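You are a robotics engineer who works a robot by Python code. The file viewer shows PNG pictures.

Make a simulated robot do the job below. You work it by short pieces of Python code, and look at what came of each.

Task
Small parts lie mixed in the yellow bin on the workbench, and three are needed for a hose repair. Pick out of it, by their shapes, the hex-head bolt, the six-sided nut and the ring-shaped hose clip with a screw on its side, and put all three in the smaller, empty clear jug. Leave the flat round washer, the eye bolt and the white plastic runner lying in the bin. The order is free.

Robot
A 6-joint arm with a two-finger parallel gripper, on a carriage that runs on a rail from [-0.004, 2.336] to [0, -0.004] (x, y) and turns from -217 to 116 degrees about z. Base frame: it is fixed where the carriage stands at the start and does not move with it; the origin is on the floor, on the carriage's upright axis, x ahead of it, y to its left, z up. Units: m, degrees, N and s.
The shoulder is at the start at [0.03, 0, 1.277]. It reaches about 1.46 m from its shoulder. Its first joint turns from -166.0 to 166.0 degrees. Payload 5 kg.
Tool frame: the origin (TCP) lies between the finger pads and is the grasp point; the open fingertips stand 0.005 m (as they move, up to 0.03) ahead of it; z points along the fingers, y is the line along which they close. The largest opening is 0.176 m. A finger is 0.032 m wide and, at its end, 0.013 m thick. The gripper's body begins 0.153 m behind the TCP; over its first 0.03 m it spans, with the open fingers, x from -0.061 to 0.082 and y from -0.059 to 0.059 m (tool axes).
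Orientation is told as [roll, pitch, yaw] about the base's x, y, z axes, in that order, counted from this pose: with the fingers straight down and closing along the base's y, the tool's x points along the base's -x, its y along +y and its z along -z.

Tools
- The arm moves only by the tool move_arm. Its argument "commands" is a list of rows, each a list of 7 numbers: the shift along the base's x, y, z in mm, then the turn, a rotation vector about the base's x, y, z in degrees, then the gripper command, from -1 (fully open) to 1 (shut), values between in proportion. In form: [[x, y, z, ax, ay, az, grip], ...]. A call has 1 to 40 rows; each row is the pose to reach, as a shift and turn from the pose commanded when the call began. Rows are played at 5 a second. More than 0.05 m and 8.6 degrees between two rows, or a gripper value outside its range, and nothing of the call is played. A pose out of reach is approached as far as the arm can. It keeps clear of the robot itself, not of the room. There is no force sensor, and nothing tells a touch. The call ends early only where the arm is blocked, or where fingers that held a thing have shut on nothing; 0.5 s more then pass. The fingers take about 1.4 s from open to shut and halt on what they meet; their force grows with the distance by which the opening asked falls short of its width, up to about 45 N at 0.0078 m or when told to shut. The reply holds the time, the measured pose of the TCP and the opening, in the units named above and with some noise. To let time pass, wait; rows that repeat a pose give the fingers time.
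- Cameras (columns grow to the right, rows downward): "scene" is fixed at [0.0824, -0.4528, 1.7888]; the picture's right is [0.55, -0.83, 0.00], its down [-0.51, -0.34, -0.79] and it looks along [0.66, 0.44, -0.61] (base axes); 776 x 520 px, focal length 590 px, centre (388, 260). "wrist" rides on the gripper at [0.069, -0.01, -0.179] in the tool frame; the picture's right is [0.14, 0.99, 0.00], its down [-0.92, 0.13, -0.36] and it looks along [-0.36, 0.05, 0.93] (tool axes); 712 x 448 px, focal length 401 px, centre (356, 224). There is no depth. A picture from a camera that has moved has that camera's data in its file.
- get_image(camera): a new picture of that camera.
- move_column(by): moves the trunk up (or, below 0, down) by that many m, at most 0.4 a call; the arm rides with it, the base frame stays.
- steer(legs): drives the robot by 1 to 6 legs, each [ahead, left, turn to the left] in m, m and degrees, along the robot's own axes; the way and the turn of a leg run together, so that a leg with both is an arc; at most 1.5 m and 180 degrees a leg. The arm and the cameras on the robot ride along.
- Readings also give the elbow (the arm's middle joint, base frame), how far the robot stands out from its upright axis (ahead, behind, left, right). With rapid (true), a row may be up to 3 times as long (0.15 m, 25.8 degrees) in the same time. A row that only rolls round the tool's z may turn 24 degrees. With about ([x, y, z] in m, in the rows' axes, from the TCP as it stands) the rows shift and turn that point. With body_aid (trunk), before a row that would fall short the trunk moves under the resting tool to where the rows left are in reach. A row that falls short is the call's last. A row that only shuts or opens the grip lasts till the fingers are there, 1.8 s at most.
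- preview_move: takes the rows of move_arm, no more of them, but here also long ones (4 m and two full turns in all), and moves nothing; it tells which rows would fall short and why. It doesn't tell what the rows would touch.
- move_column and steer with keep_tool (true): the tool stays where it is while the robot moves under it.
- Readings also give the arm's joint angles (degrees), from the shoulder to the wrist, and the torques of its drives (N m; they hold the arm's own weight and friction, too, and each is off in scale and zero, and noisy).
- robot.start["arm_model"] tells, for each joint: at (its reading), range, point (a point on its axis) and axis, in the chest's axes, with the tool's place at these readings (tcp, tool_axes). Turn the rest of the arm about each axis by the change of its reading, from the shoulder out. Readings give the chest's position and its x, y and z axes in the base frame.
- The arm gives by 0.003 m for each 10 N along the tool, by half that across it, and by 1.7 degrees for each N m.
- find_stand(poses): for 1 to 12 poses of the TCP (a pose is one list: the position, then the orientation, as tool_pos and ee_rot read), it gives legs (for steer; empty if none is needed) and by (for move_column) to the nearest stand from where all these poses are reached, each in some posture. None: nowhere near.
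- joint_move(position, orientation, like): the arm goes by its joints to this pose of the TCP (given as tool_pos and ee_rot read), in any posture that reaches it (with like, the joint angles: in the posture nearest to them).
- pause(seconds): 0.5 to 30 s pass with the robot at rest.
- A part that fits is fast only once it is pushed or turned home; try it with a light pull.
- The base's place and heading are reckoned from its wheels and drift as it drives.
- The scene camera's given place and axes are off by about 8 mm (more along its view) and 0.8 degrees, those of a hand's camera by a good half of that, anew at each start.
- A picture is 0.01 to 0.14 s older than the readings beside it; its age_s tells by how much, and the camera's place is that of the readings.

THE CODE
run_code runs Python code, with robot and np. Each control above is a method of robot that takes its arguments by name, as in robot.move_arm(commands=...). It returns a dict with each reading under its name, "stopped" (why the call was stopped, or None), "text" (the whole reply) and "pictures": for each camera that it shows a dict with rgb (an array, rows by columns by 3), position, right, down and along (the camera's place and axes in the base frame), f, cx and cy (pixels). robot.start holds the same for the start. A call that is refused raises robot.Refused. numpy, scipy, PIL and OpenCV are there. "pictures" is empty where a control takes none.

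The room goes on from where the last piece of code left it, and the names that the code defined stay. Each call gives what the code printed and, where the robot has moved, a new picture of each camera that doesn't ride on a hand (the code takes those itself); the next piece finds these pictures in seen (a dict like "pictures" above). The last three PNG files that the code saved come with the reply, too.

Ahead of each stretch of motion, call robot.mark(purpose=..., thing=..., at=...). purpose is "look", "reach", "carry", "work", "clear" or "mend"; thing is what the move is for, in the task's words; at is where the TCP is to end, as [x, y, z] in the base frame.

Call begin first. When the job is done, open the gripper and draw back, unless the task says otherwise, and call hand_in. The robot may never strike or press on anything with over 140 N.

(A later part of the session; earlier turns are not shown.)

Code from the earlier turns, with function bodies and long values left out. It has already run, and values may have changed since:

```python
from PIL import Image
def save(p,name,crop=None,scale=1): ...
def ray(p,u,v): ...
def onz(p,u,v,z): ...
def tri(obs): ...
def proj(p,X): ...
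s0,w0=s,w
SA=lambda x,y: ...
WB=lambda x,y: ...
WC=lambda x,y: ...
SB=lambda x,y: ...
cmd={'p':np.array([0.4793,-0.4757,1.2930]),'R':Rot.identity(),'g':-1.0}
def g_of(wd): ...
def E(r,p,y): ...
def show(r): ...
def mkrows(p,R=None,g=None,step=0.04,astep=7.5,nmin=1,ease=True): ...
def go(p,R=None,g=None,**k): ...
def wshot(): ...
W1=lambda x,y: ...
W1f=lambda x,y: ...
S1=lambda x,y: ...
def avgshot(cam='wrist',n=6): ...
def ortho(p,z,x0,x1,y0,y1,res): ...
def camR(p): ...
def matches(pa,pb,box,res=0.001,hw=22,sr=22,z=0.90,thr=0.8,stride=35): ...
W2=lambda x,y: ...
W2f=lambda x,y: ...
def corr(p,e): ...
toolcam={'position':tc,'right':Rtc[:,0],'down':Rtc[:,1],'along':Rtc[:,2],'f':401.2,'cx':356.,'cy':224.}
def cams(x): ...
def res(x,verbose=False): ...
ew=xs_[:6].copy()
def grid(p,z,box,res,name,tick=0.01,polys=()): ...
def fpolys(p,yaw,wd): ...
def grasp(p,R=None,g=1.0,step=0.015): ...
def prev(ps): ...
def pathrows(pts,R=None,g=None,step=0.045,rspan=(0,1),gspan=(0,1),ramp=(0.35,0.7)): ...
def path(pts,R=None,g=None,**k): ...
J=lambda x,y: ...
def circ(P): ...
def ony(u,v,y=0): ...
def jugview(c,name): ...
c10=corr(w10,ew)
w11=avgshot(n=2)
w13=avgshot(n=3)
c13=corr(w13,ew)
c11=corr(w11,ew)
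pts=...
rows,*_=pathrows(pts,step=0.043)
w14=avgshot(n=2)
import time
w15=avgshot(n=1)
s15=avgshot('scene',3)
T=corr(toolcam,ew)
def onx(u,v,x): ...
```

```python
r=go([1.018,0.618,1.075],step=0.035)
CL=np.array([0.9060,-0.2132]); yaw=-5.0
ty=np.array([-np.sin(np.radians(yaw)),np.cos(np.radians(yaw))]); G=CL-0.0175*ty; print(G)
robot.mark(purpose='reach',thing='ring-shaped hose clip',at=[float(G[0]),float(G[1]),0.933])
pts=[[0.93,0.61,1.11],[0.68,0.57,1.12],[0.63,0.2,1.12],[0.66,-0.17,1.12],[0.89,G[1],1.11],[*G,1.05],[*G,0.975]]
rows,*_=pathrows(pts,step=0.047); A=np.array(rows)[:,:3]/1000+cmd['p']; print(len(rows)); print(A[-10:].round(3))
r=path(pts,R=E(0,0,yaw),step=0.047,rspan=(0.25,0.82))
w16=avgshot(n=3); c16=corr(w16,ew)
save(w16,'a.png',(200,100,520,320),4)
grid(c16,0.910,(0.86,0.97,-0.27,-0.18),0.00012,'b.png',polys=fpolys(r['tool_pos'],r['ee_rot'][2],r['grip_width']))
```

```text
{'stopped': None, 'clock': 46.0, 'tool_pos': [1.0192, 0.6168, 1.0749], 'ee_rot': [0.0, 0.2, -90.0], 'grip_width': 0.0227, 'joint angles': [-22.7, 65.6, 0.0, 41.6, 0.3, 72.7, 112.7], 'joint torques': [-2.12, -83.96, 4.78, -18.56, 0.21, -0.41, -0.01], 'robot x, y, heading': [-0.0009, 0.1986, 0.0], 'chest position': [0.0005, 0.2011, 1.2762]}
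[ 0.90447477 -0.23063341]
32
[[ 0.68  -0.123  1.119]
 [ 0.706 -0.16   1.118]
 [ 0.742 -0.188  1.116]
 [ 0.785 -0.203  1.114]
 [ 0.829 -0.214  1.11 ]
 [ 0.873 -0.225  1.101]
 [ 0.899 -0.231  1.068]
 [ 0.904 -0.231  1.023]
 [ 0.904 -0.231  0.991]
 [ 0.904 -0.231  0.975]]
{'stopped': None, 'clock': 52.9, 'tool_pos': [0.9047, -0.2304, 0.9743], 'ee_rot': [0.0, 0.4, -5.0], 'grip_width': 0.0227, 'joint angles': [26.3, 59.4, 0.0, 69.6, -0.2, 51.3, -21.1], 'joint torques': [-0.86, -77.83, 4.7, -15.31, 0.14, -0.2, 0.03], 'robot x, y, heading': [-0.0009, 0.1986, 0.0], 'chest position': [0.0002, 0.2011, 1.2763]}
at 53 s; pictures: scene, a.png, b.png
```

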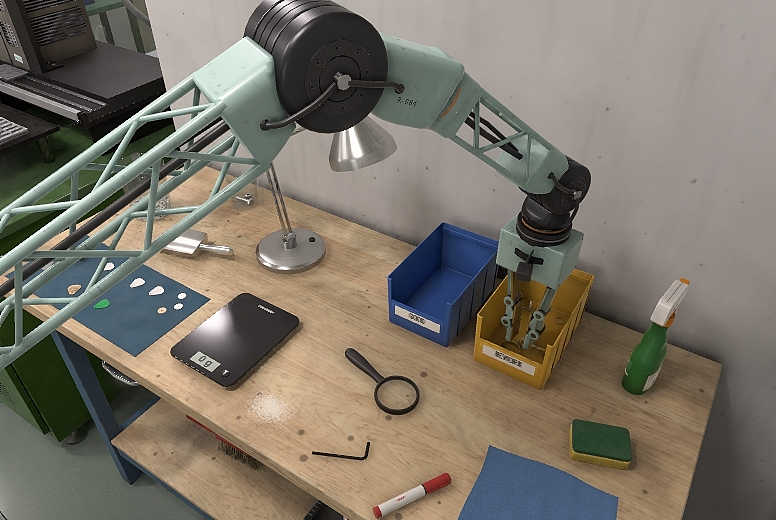

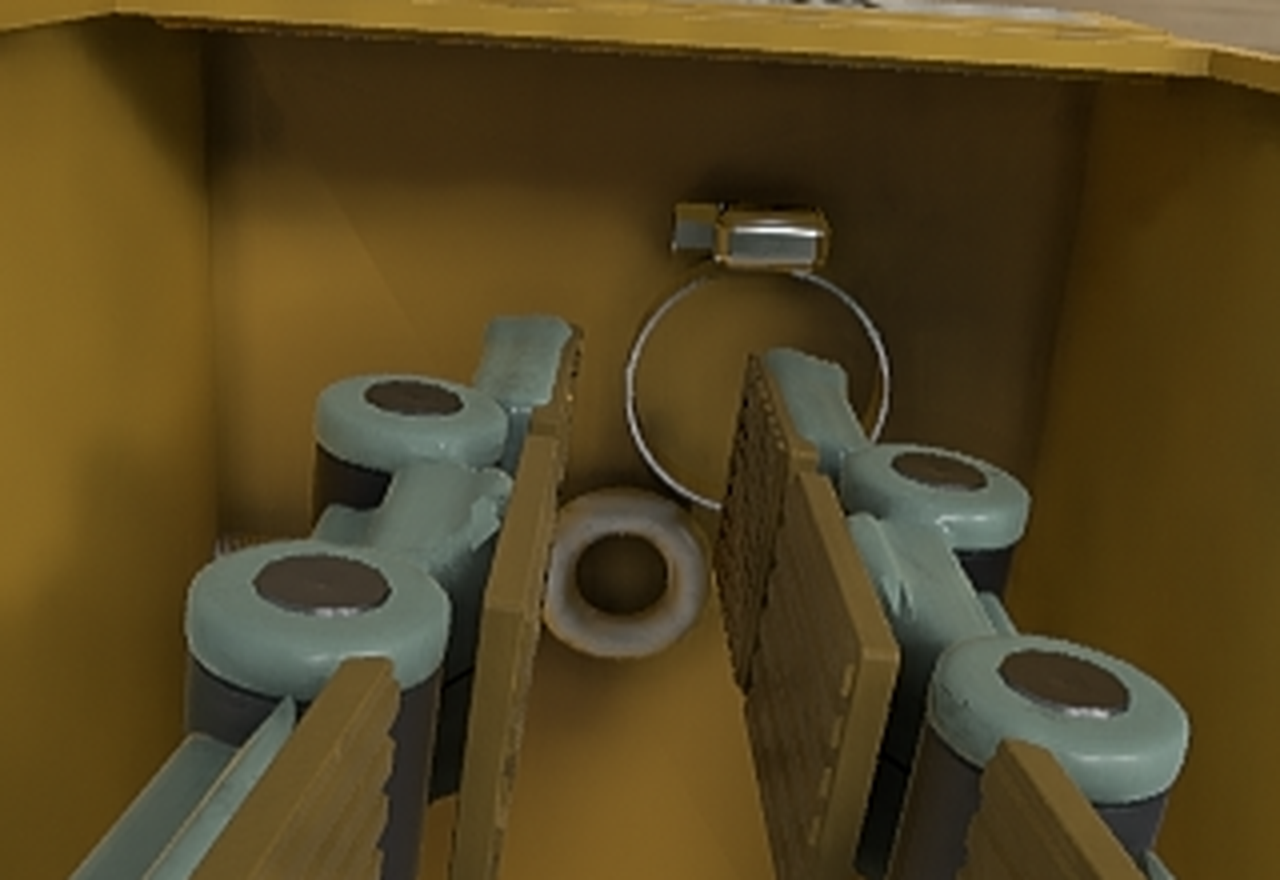

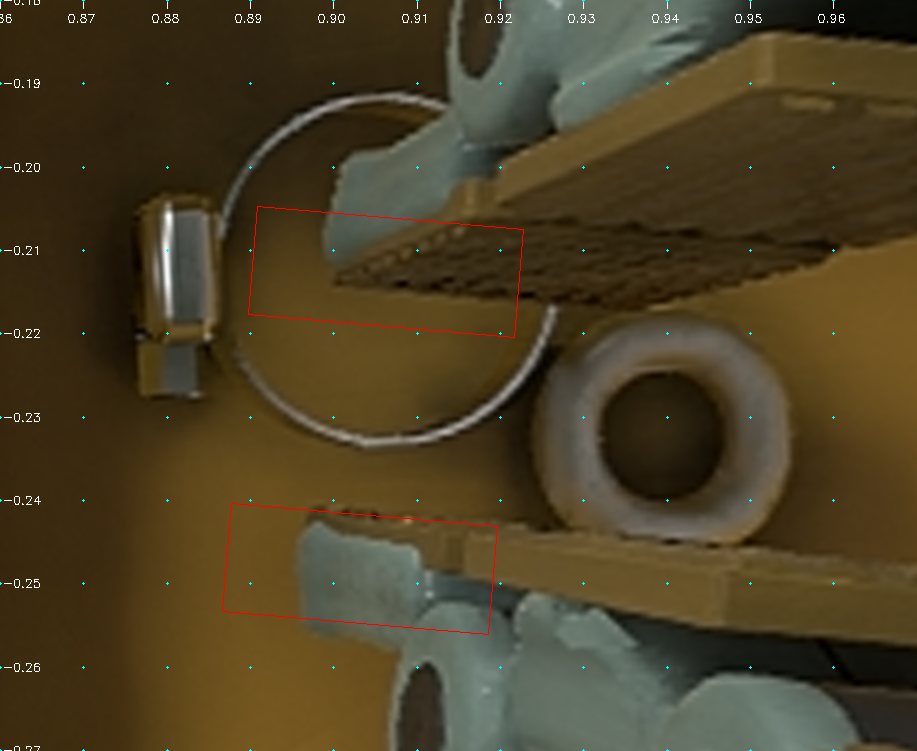

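```python
r=go([0.9043,-0.2299,0.9335],step=0.014)
w17=avgshot(n=2); save(w17,'a.png',(260,130,480,300),5)
if abs(r['tool_pos'][2]-0.933)<0.0016 and not r['stopped']:
    r=go(cmd['p'],g=g_of(0.003))
    w18=avgshot(n=2); save(w18,'b.png',(260,130,480,300),5)
```

```text
{'stopped': None, 'clock': 54.2, 'tool_pos': [0.9047, -0.2306, 0.9332], 'ee_rot': [0.0, 0.4, -5.0], 'grip_width': 0.0227, 'joint angles': [26.2, 61.8, 0.0, 69.5, -0.2, 48.9, -21.0], 'joint torques': [-1.11, -78.37, 5.19, -14.1, 0.2, -0.09, 0.18], 'robot x, y, heading': [-0.0009, 0.1986, 0.0], 'chest position': [0.0001, 0.2011, 1.2762]}
{'stopped': None, 'clock': 54.9, 'tool_pos': [0.9044, -0.2295, 0.9337], 'ee_rot': [-0.1, 0.4, -5.0], 'grip_width': 0.0115, 'joint angles': [26.2, 61.9, 0.0, 69.6, -0.2, 48.8, -21.0], 'joint torques': [-1.0, -78.06, 4.32, -15.47, 0.04, -0.29, 0.18], 'robot x, y, heading': [-0.0009, 0.1986, 0.0], 'chest position': [0.0002, 0.2011, 1.2762]}
at 55 s; pictures: scene, a.png, b.png
```

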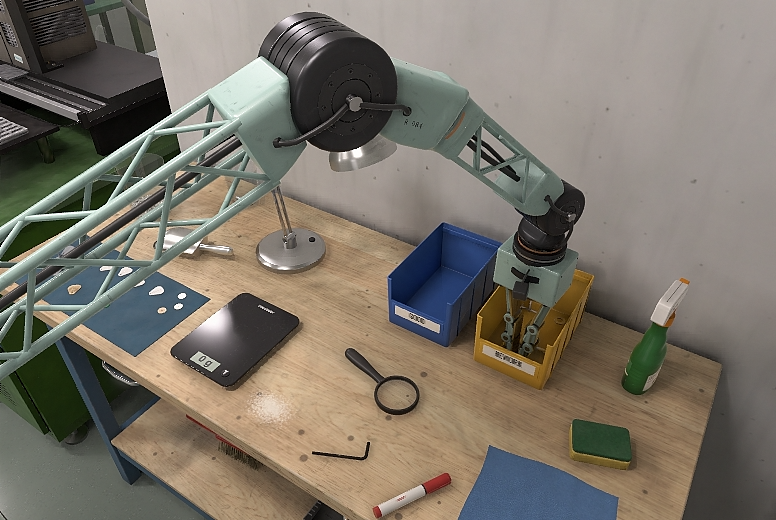

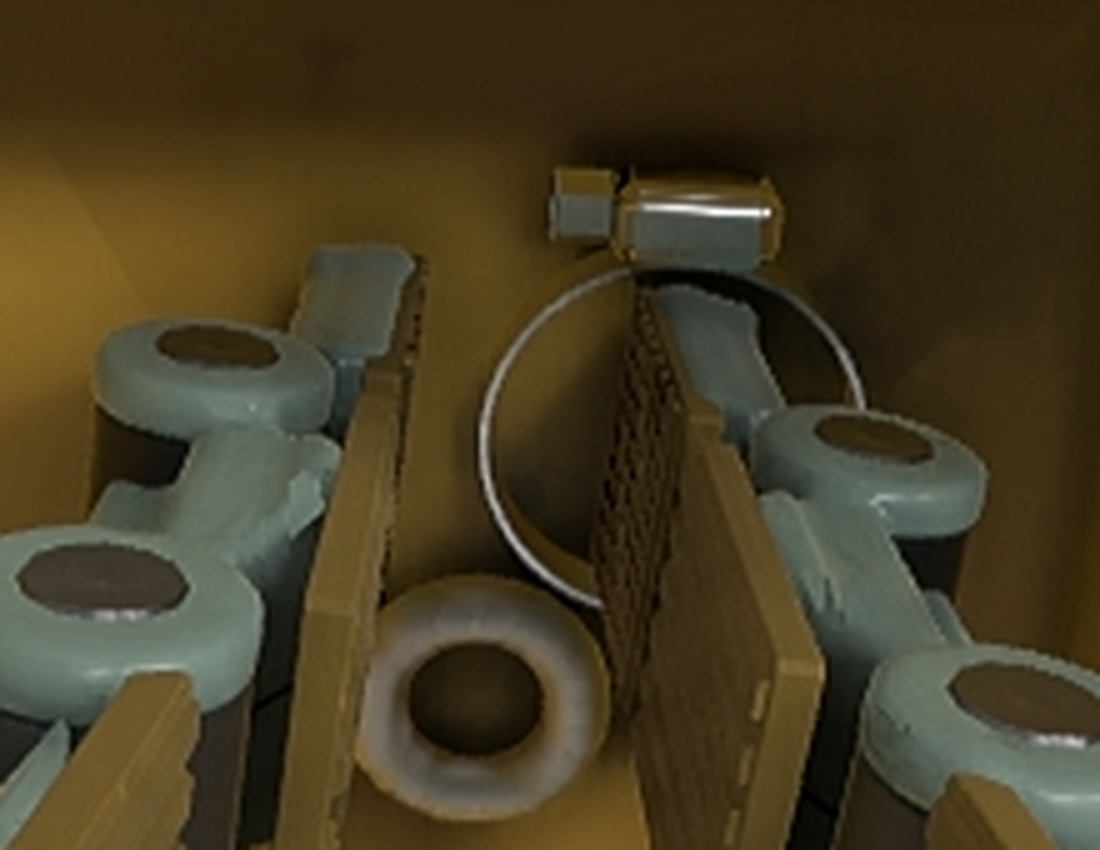

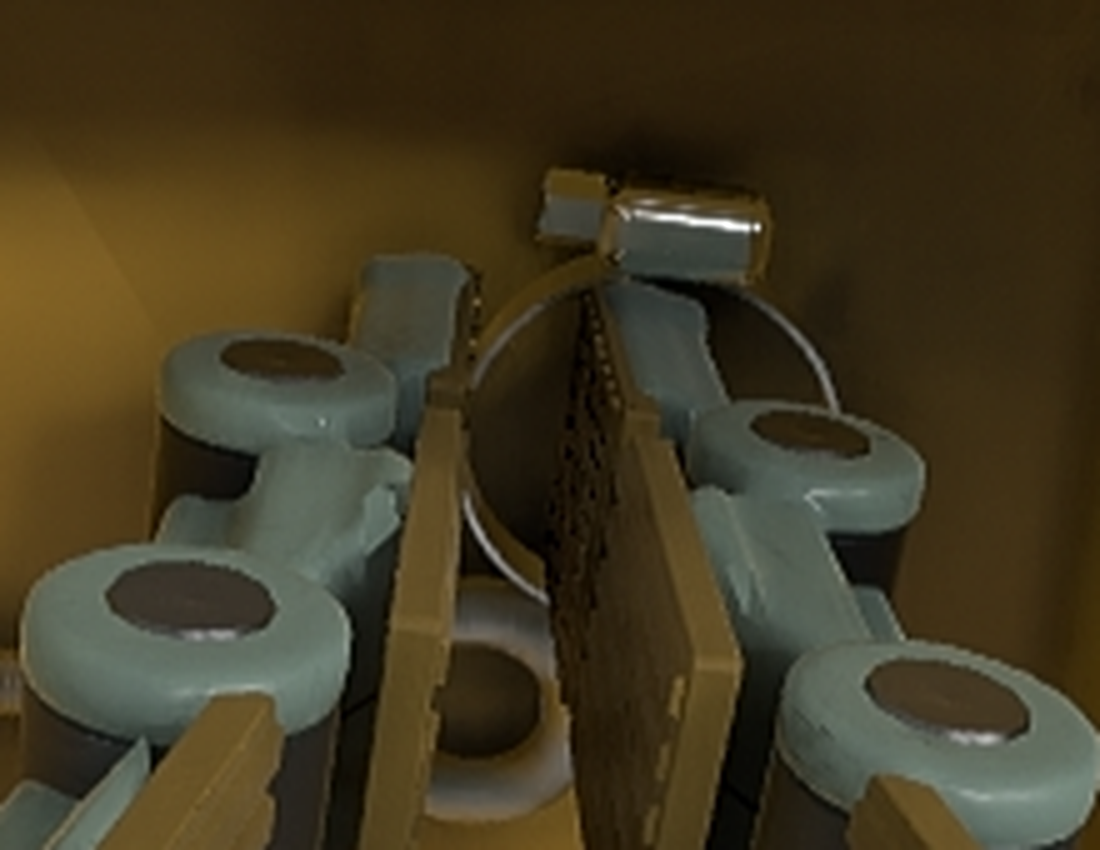

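```python
robot.mark(purpose='carry',thing='ring-shaped hose clip',at=[1.022,0.611,1.011])
r=go([0.900,-0.229,1.04],step=0.028)
w19=avgshot(n=2); save(w19,'a.png',(260,130,480,300),5)
s19=avgshot('scene',3); save(s19,'b.png',(460,230,610,400),6)
```

```text
{'stopped': None, 'clock': 56.3, 'tool_pos': [0.8998, -0.2282, 1.04], 'ee_rot': [-0.1, 0.4, -5.0], 'grip_width': 0.0115, 'joint angles': [26.3, 55.5, 0.0, 69.6, -0.2, 55.0, -21.1], 'joint torques': [-1.89, -75.17, 5.12, -16.44, 0.12, -0.23, 0.09], 'robot x, y, heading': [-0.0009, 0.1986, 0.0], 'chest position': [0.0001, 0.2011, 1.2762]}
at 56 s; pictures: scene, a.png, b.png
```

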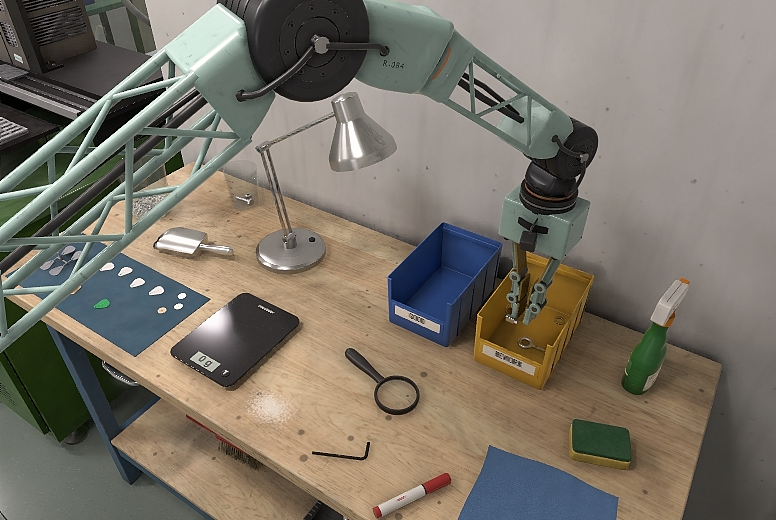

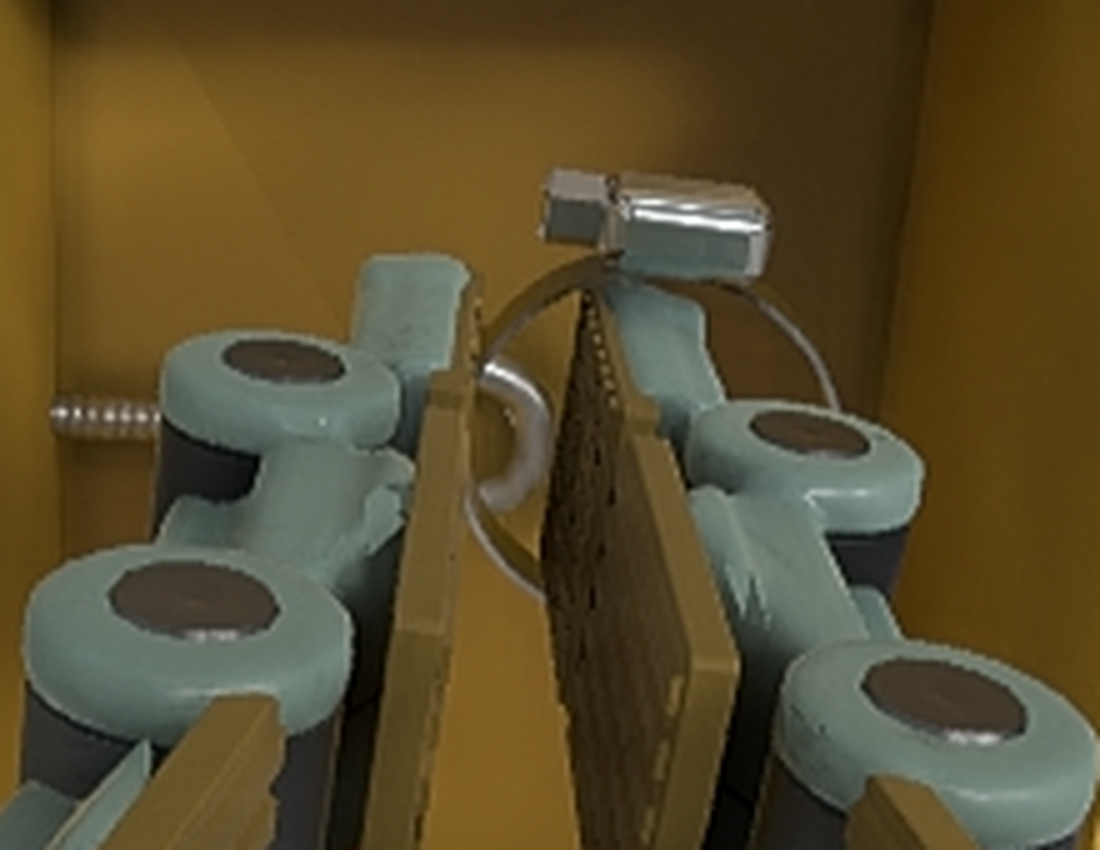

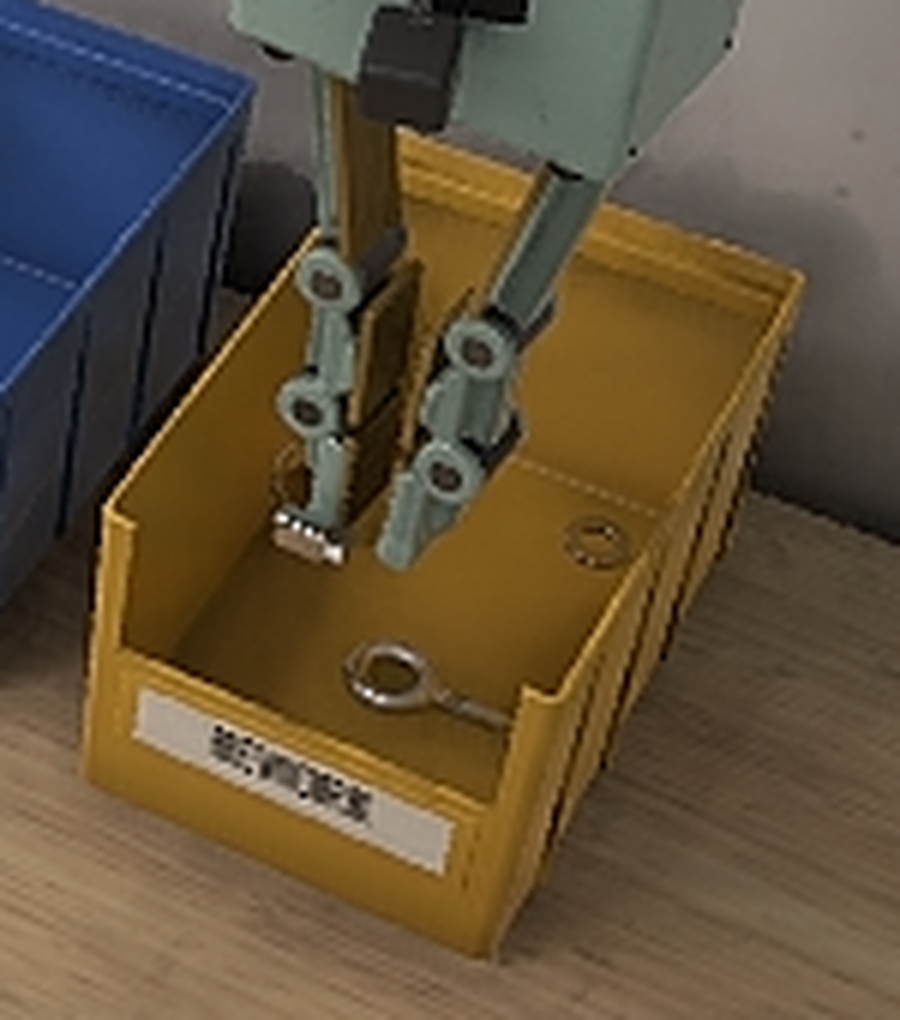

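```python
pts=[[0.86,-0.227,1.10],[0.67,-0.15,1.11],[0.63,0.2,1.11],[0.68,0.57,1.11],[1.0,0.611,1.115],[1.023,0.611,1.07],[1.023,0.611,1.052]]
rows,*_=pathrows(pts,step=0.043); print(len(rows))
r=path(pts,step=0.043)
w20=avgshot(n=2); jugview(corr(w20,ew),'a.png')
```

```text
33
{'stopped': None, 'clock': 63.4, 'tool_pos': [1.0234, 0.6102, 1.0504], 'ee_rot': [0.0, 0.4, -5.0], 'grip_width': 0.0115, 'joint angles': [-22.4, 67.1, 0.0, 41.0, 0.1, 72.2, 27.4], 'joint torques': [-1.64, -84.56, 3.97, -18.52, 0.03, -0.15, 0.17], 'robot x, y, heading': [-0.0009, 0.1986, 0.0], 'chest position': [0.0002, 0.2011, 1.2763]}
at 63 s; pictures: scene, a.png
```

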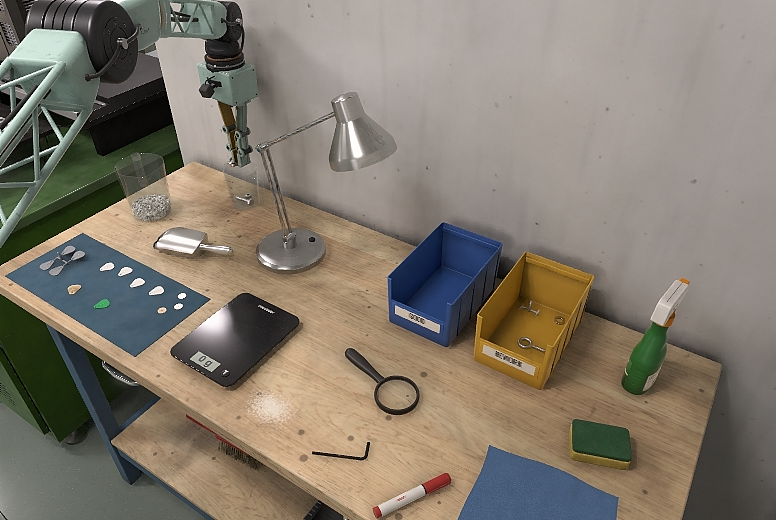

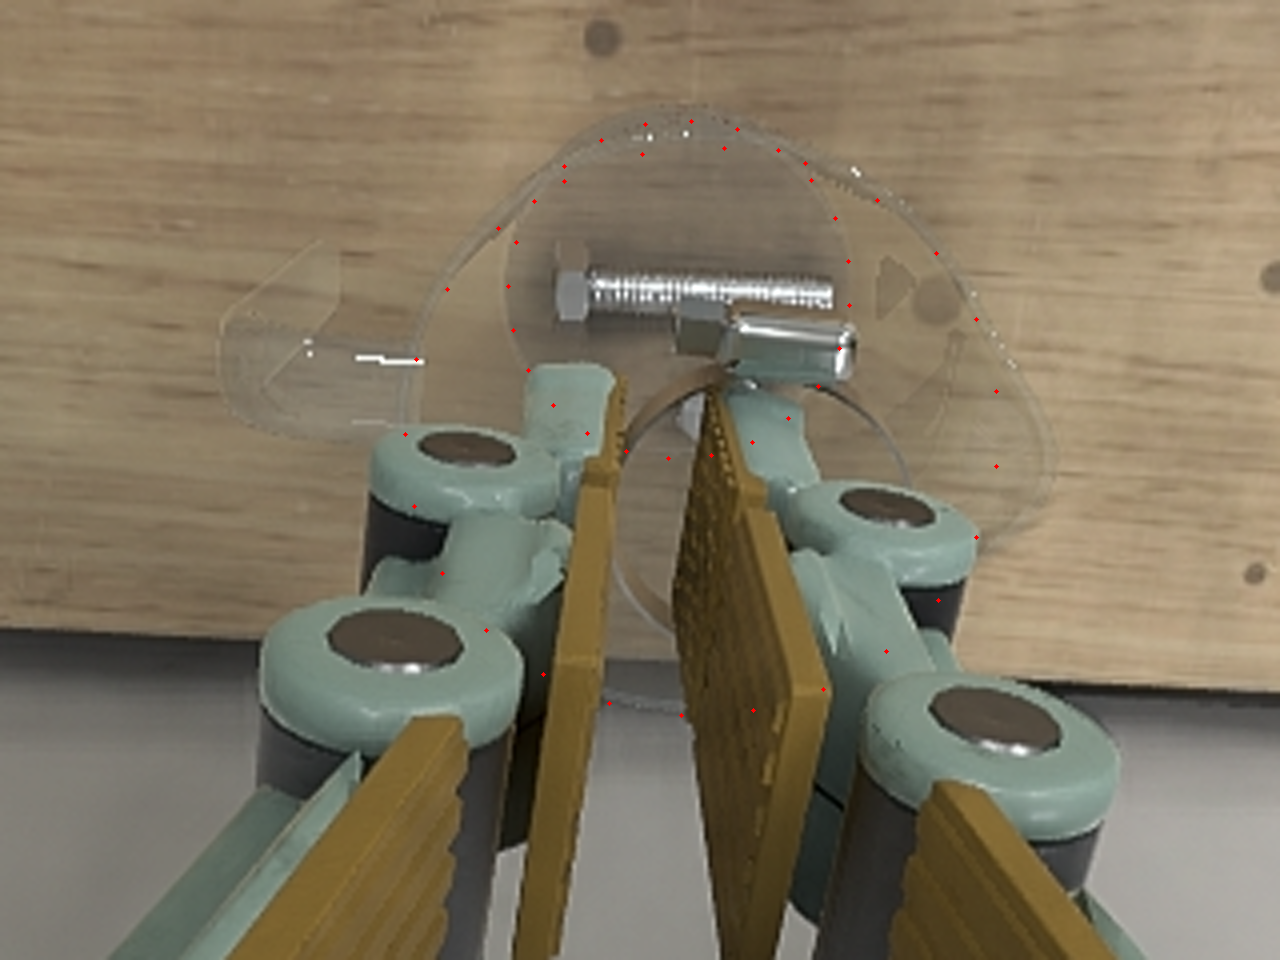

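```python
r=go([1.0222,0.6105,1.012],step=0.018)
robot.mark(purpose='clear',thing='ring-shaped hose clip',at=[0.80,0.59,1.15])
r=go(cmd['p'],g=g_of(0.020))
time.sleep(0.8)
w21=avgshot(n=1); jugview(corr(w21,ew),'a.png')
```

```text
{'stopped': None, 'clock': 65.2, 'tool_pos': [1.0221, 0.6107, 1.0125], 'ee_rot': [-0.1, 0.4, -5.0], 'grip_width': 0.0115, 'joint angles': [-22.4, 68.5, 0.0, 42.6, 0.1, 69.2, 27.4], 'joint torques': [-1.25, -84.87, 5.24, -18.13, 0.24, -0.37, 0.13], 'robot x, y, heading': [-0.0009, 0.1986, 0.0], 'chest position': [0.0001, 0.2011, 1.2762]}
{'stopped': None, 'clock': 65.7, 'tool_pos': [1.0222, 0.6108, 1.0124], 'ee_rot': [-0.1, 0.4, -5.0], 'grip_width': 0.0197, 'joint angles': [-22.4, 68.5, 0.0, 42.5, 0.1, 69.2, 27.4], 'joint torques': [-0.45, -84.09, 4.7, -18.34, 0.26, -0.03, 0.25], 'robot x, y, heading': [-0.0009, 0.1986, 0.0], 'chest position': [0.0002, 0.2011, 1.2762]}
at 66 s; pictures: scene, a.png
```

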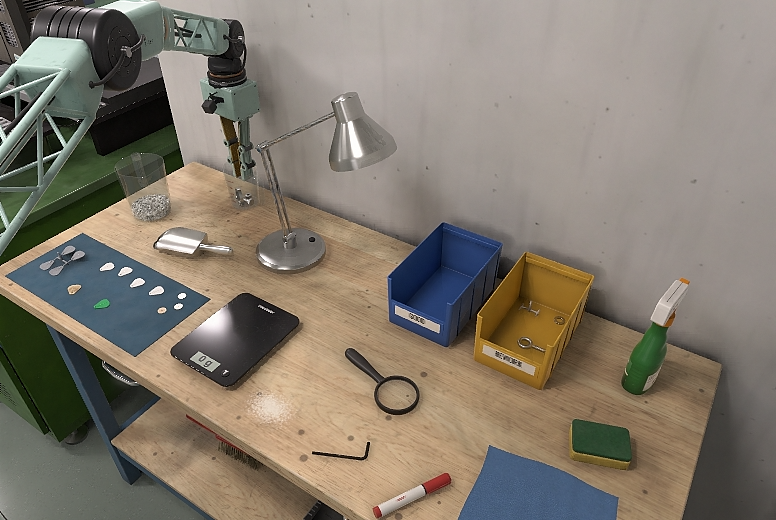

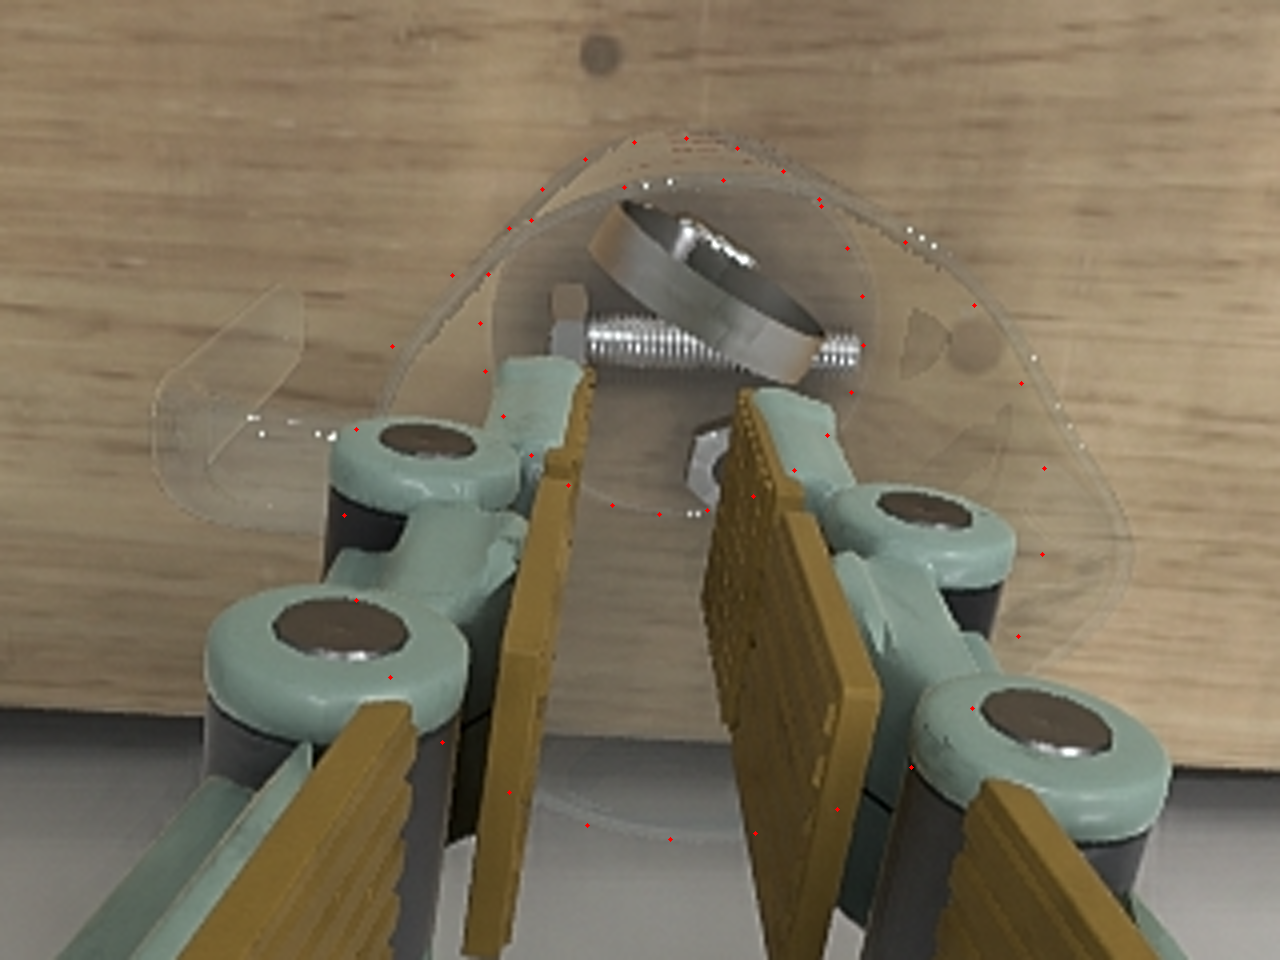

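```python
robot.mark(purpose='clear',thing='smaller clear jug',at=[0.74,0.61,1.17])
r=path([[1.022,0.6105,1.07],[1.0,0.612,1.13],[0.74,0.61,1.17]],g=-1.0,step=0.035,gspan=(0.45,1.0))
wf=avgshot(n=2); save(wf,'a.png',None,1.6)
sf=avgshot('scene',4)
A=Image.fromarray(sf['rgb']).crop((205,140,295,230)).resize((630,630),Image.LANCZOS); B=Image.fromarray(sf['rgb']).crop((465,245,610,390)).resize((630,630),Image.LANCZOS)
Image.fromarray(np.hstack([np.asarray(A),np.asarray(B)])).save('b.png')
Image.fromarray(np.clip(np.abs(sf['rgb'].astype(int)-np.asarray(s0['rgb']).astype(int))*3,0,255).astype(np.uint8)).save('c.png')
```

```text
{'stopped': None, 'clock': 69.5, 'tool_pos': [0.74, 0.6097, 1.1707], 'ee_rot': [0.1, 0.0, -5.2], 'grip_width': 0.1757, 'joint angles': [-29.9, 37.0, 0.0, 92.4, 0.0, 50.6, 35.1], 'joint torques': [-0.72, -61.46, 4.87, -15.58, 0.13, -0.36, 0.11], 'robot x, y, heading': [-0.0009, 0.1986, 0.0], 'chest position': [0.0004, 0.2011, 1.2762]}
at 69 s; pictures: scene, a.png, b.png, c.png
```

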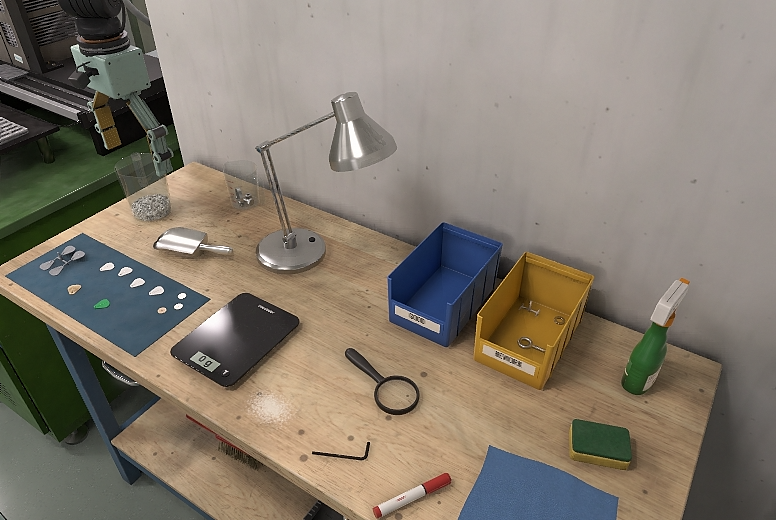

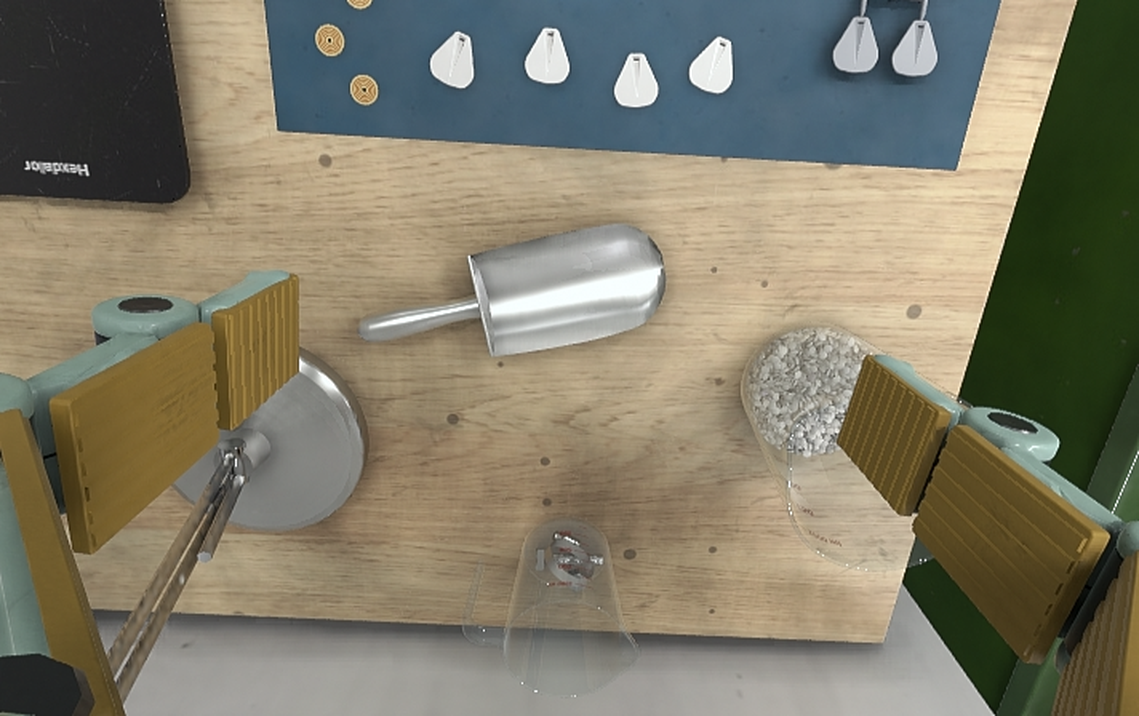

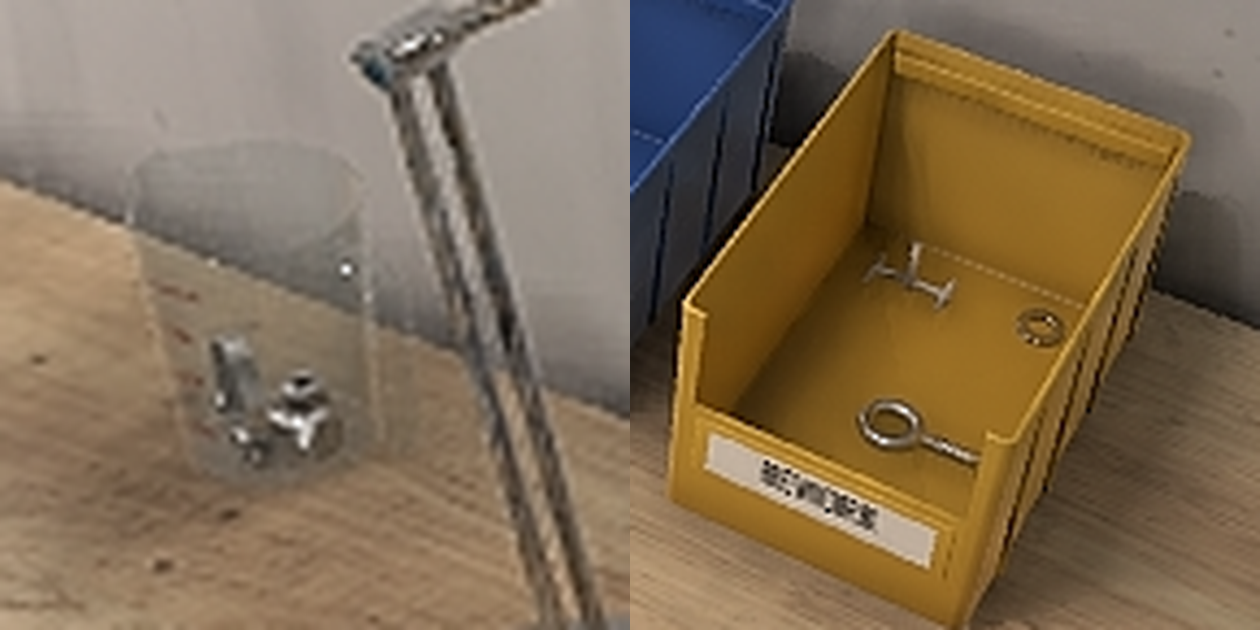

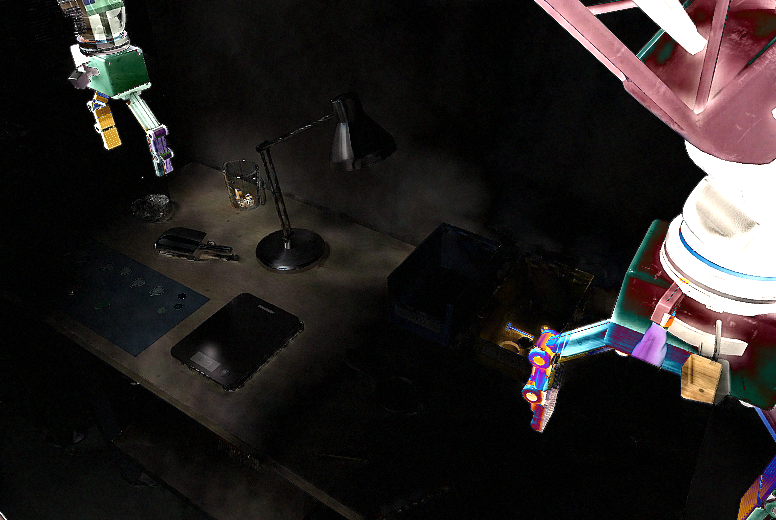

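Request:
hand_in()

```text
Handed in.
```

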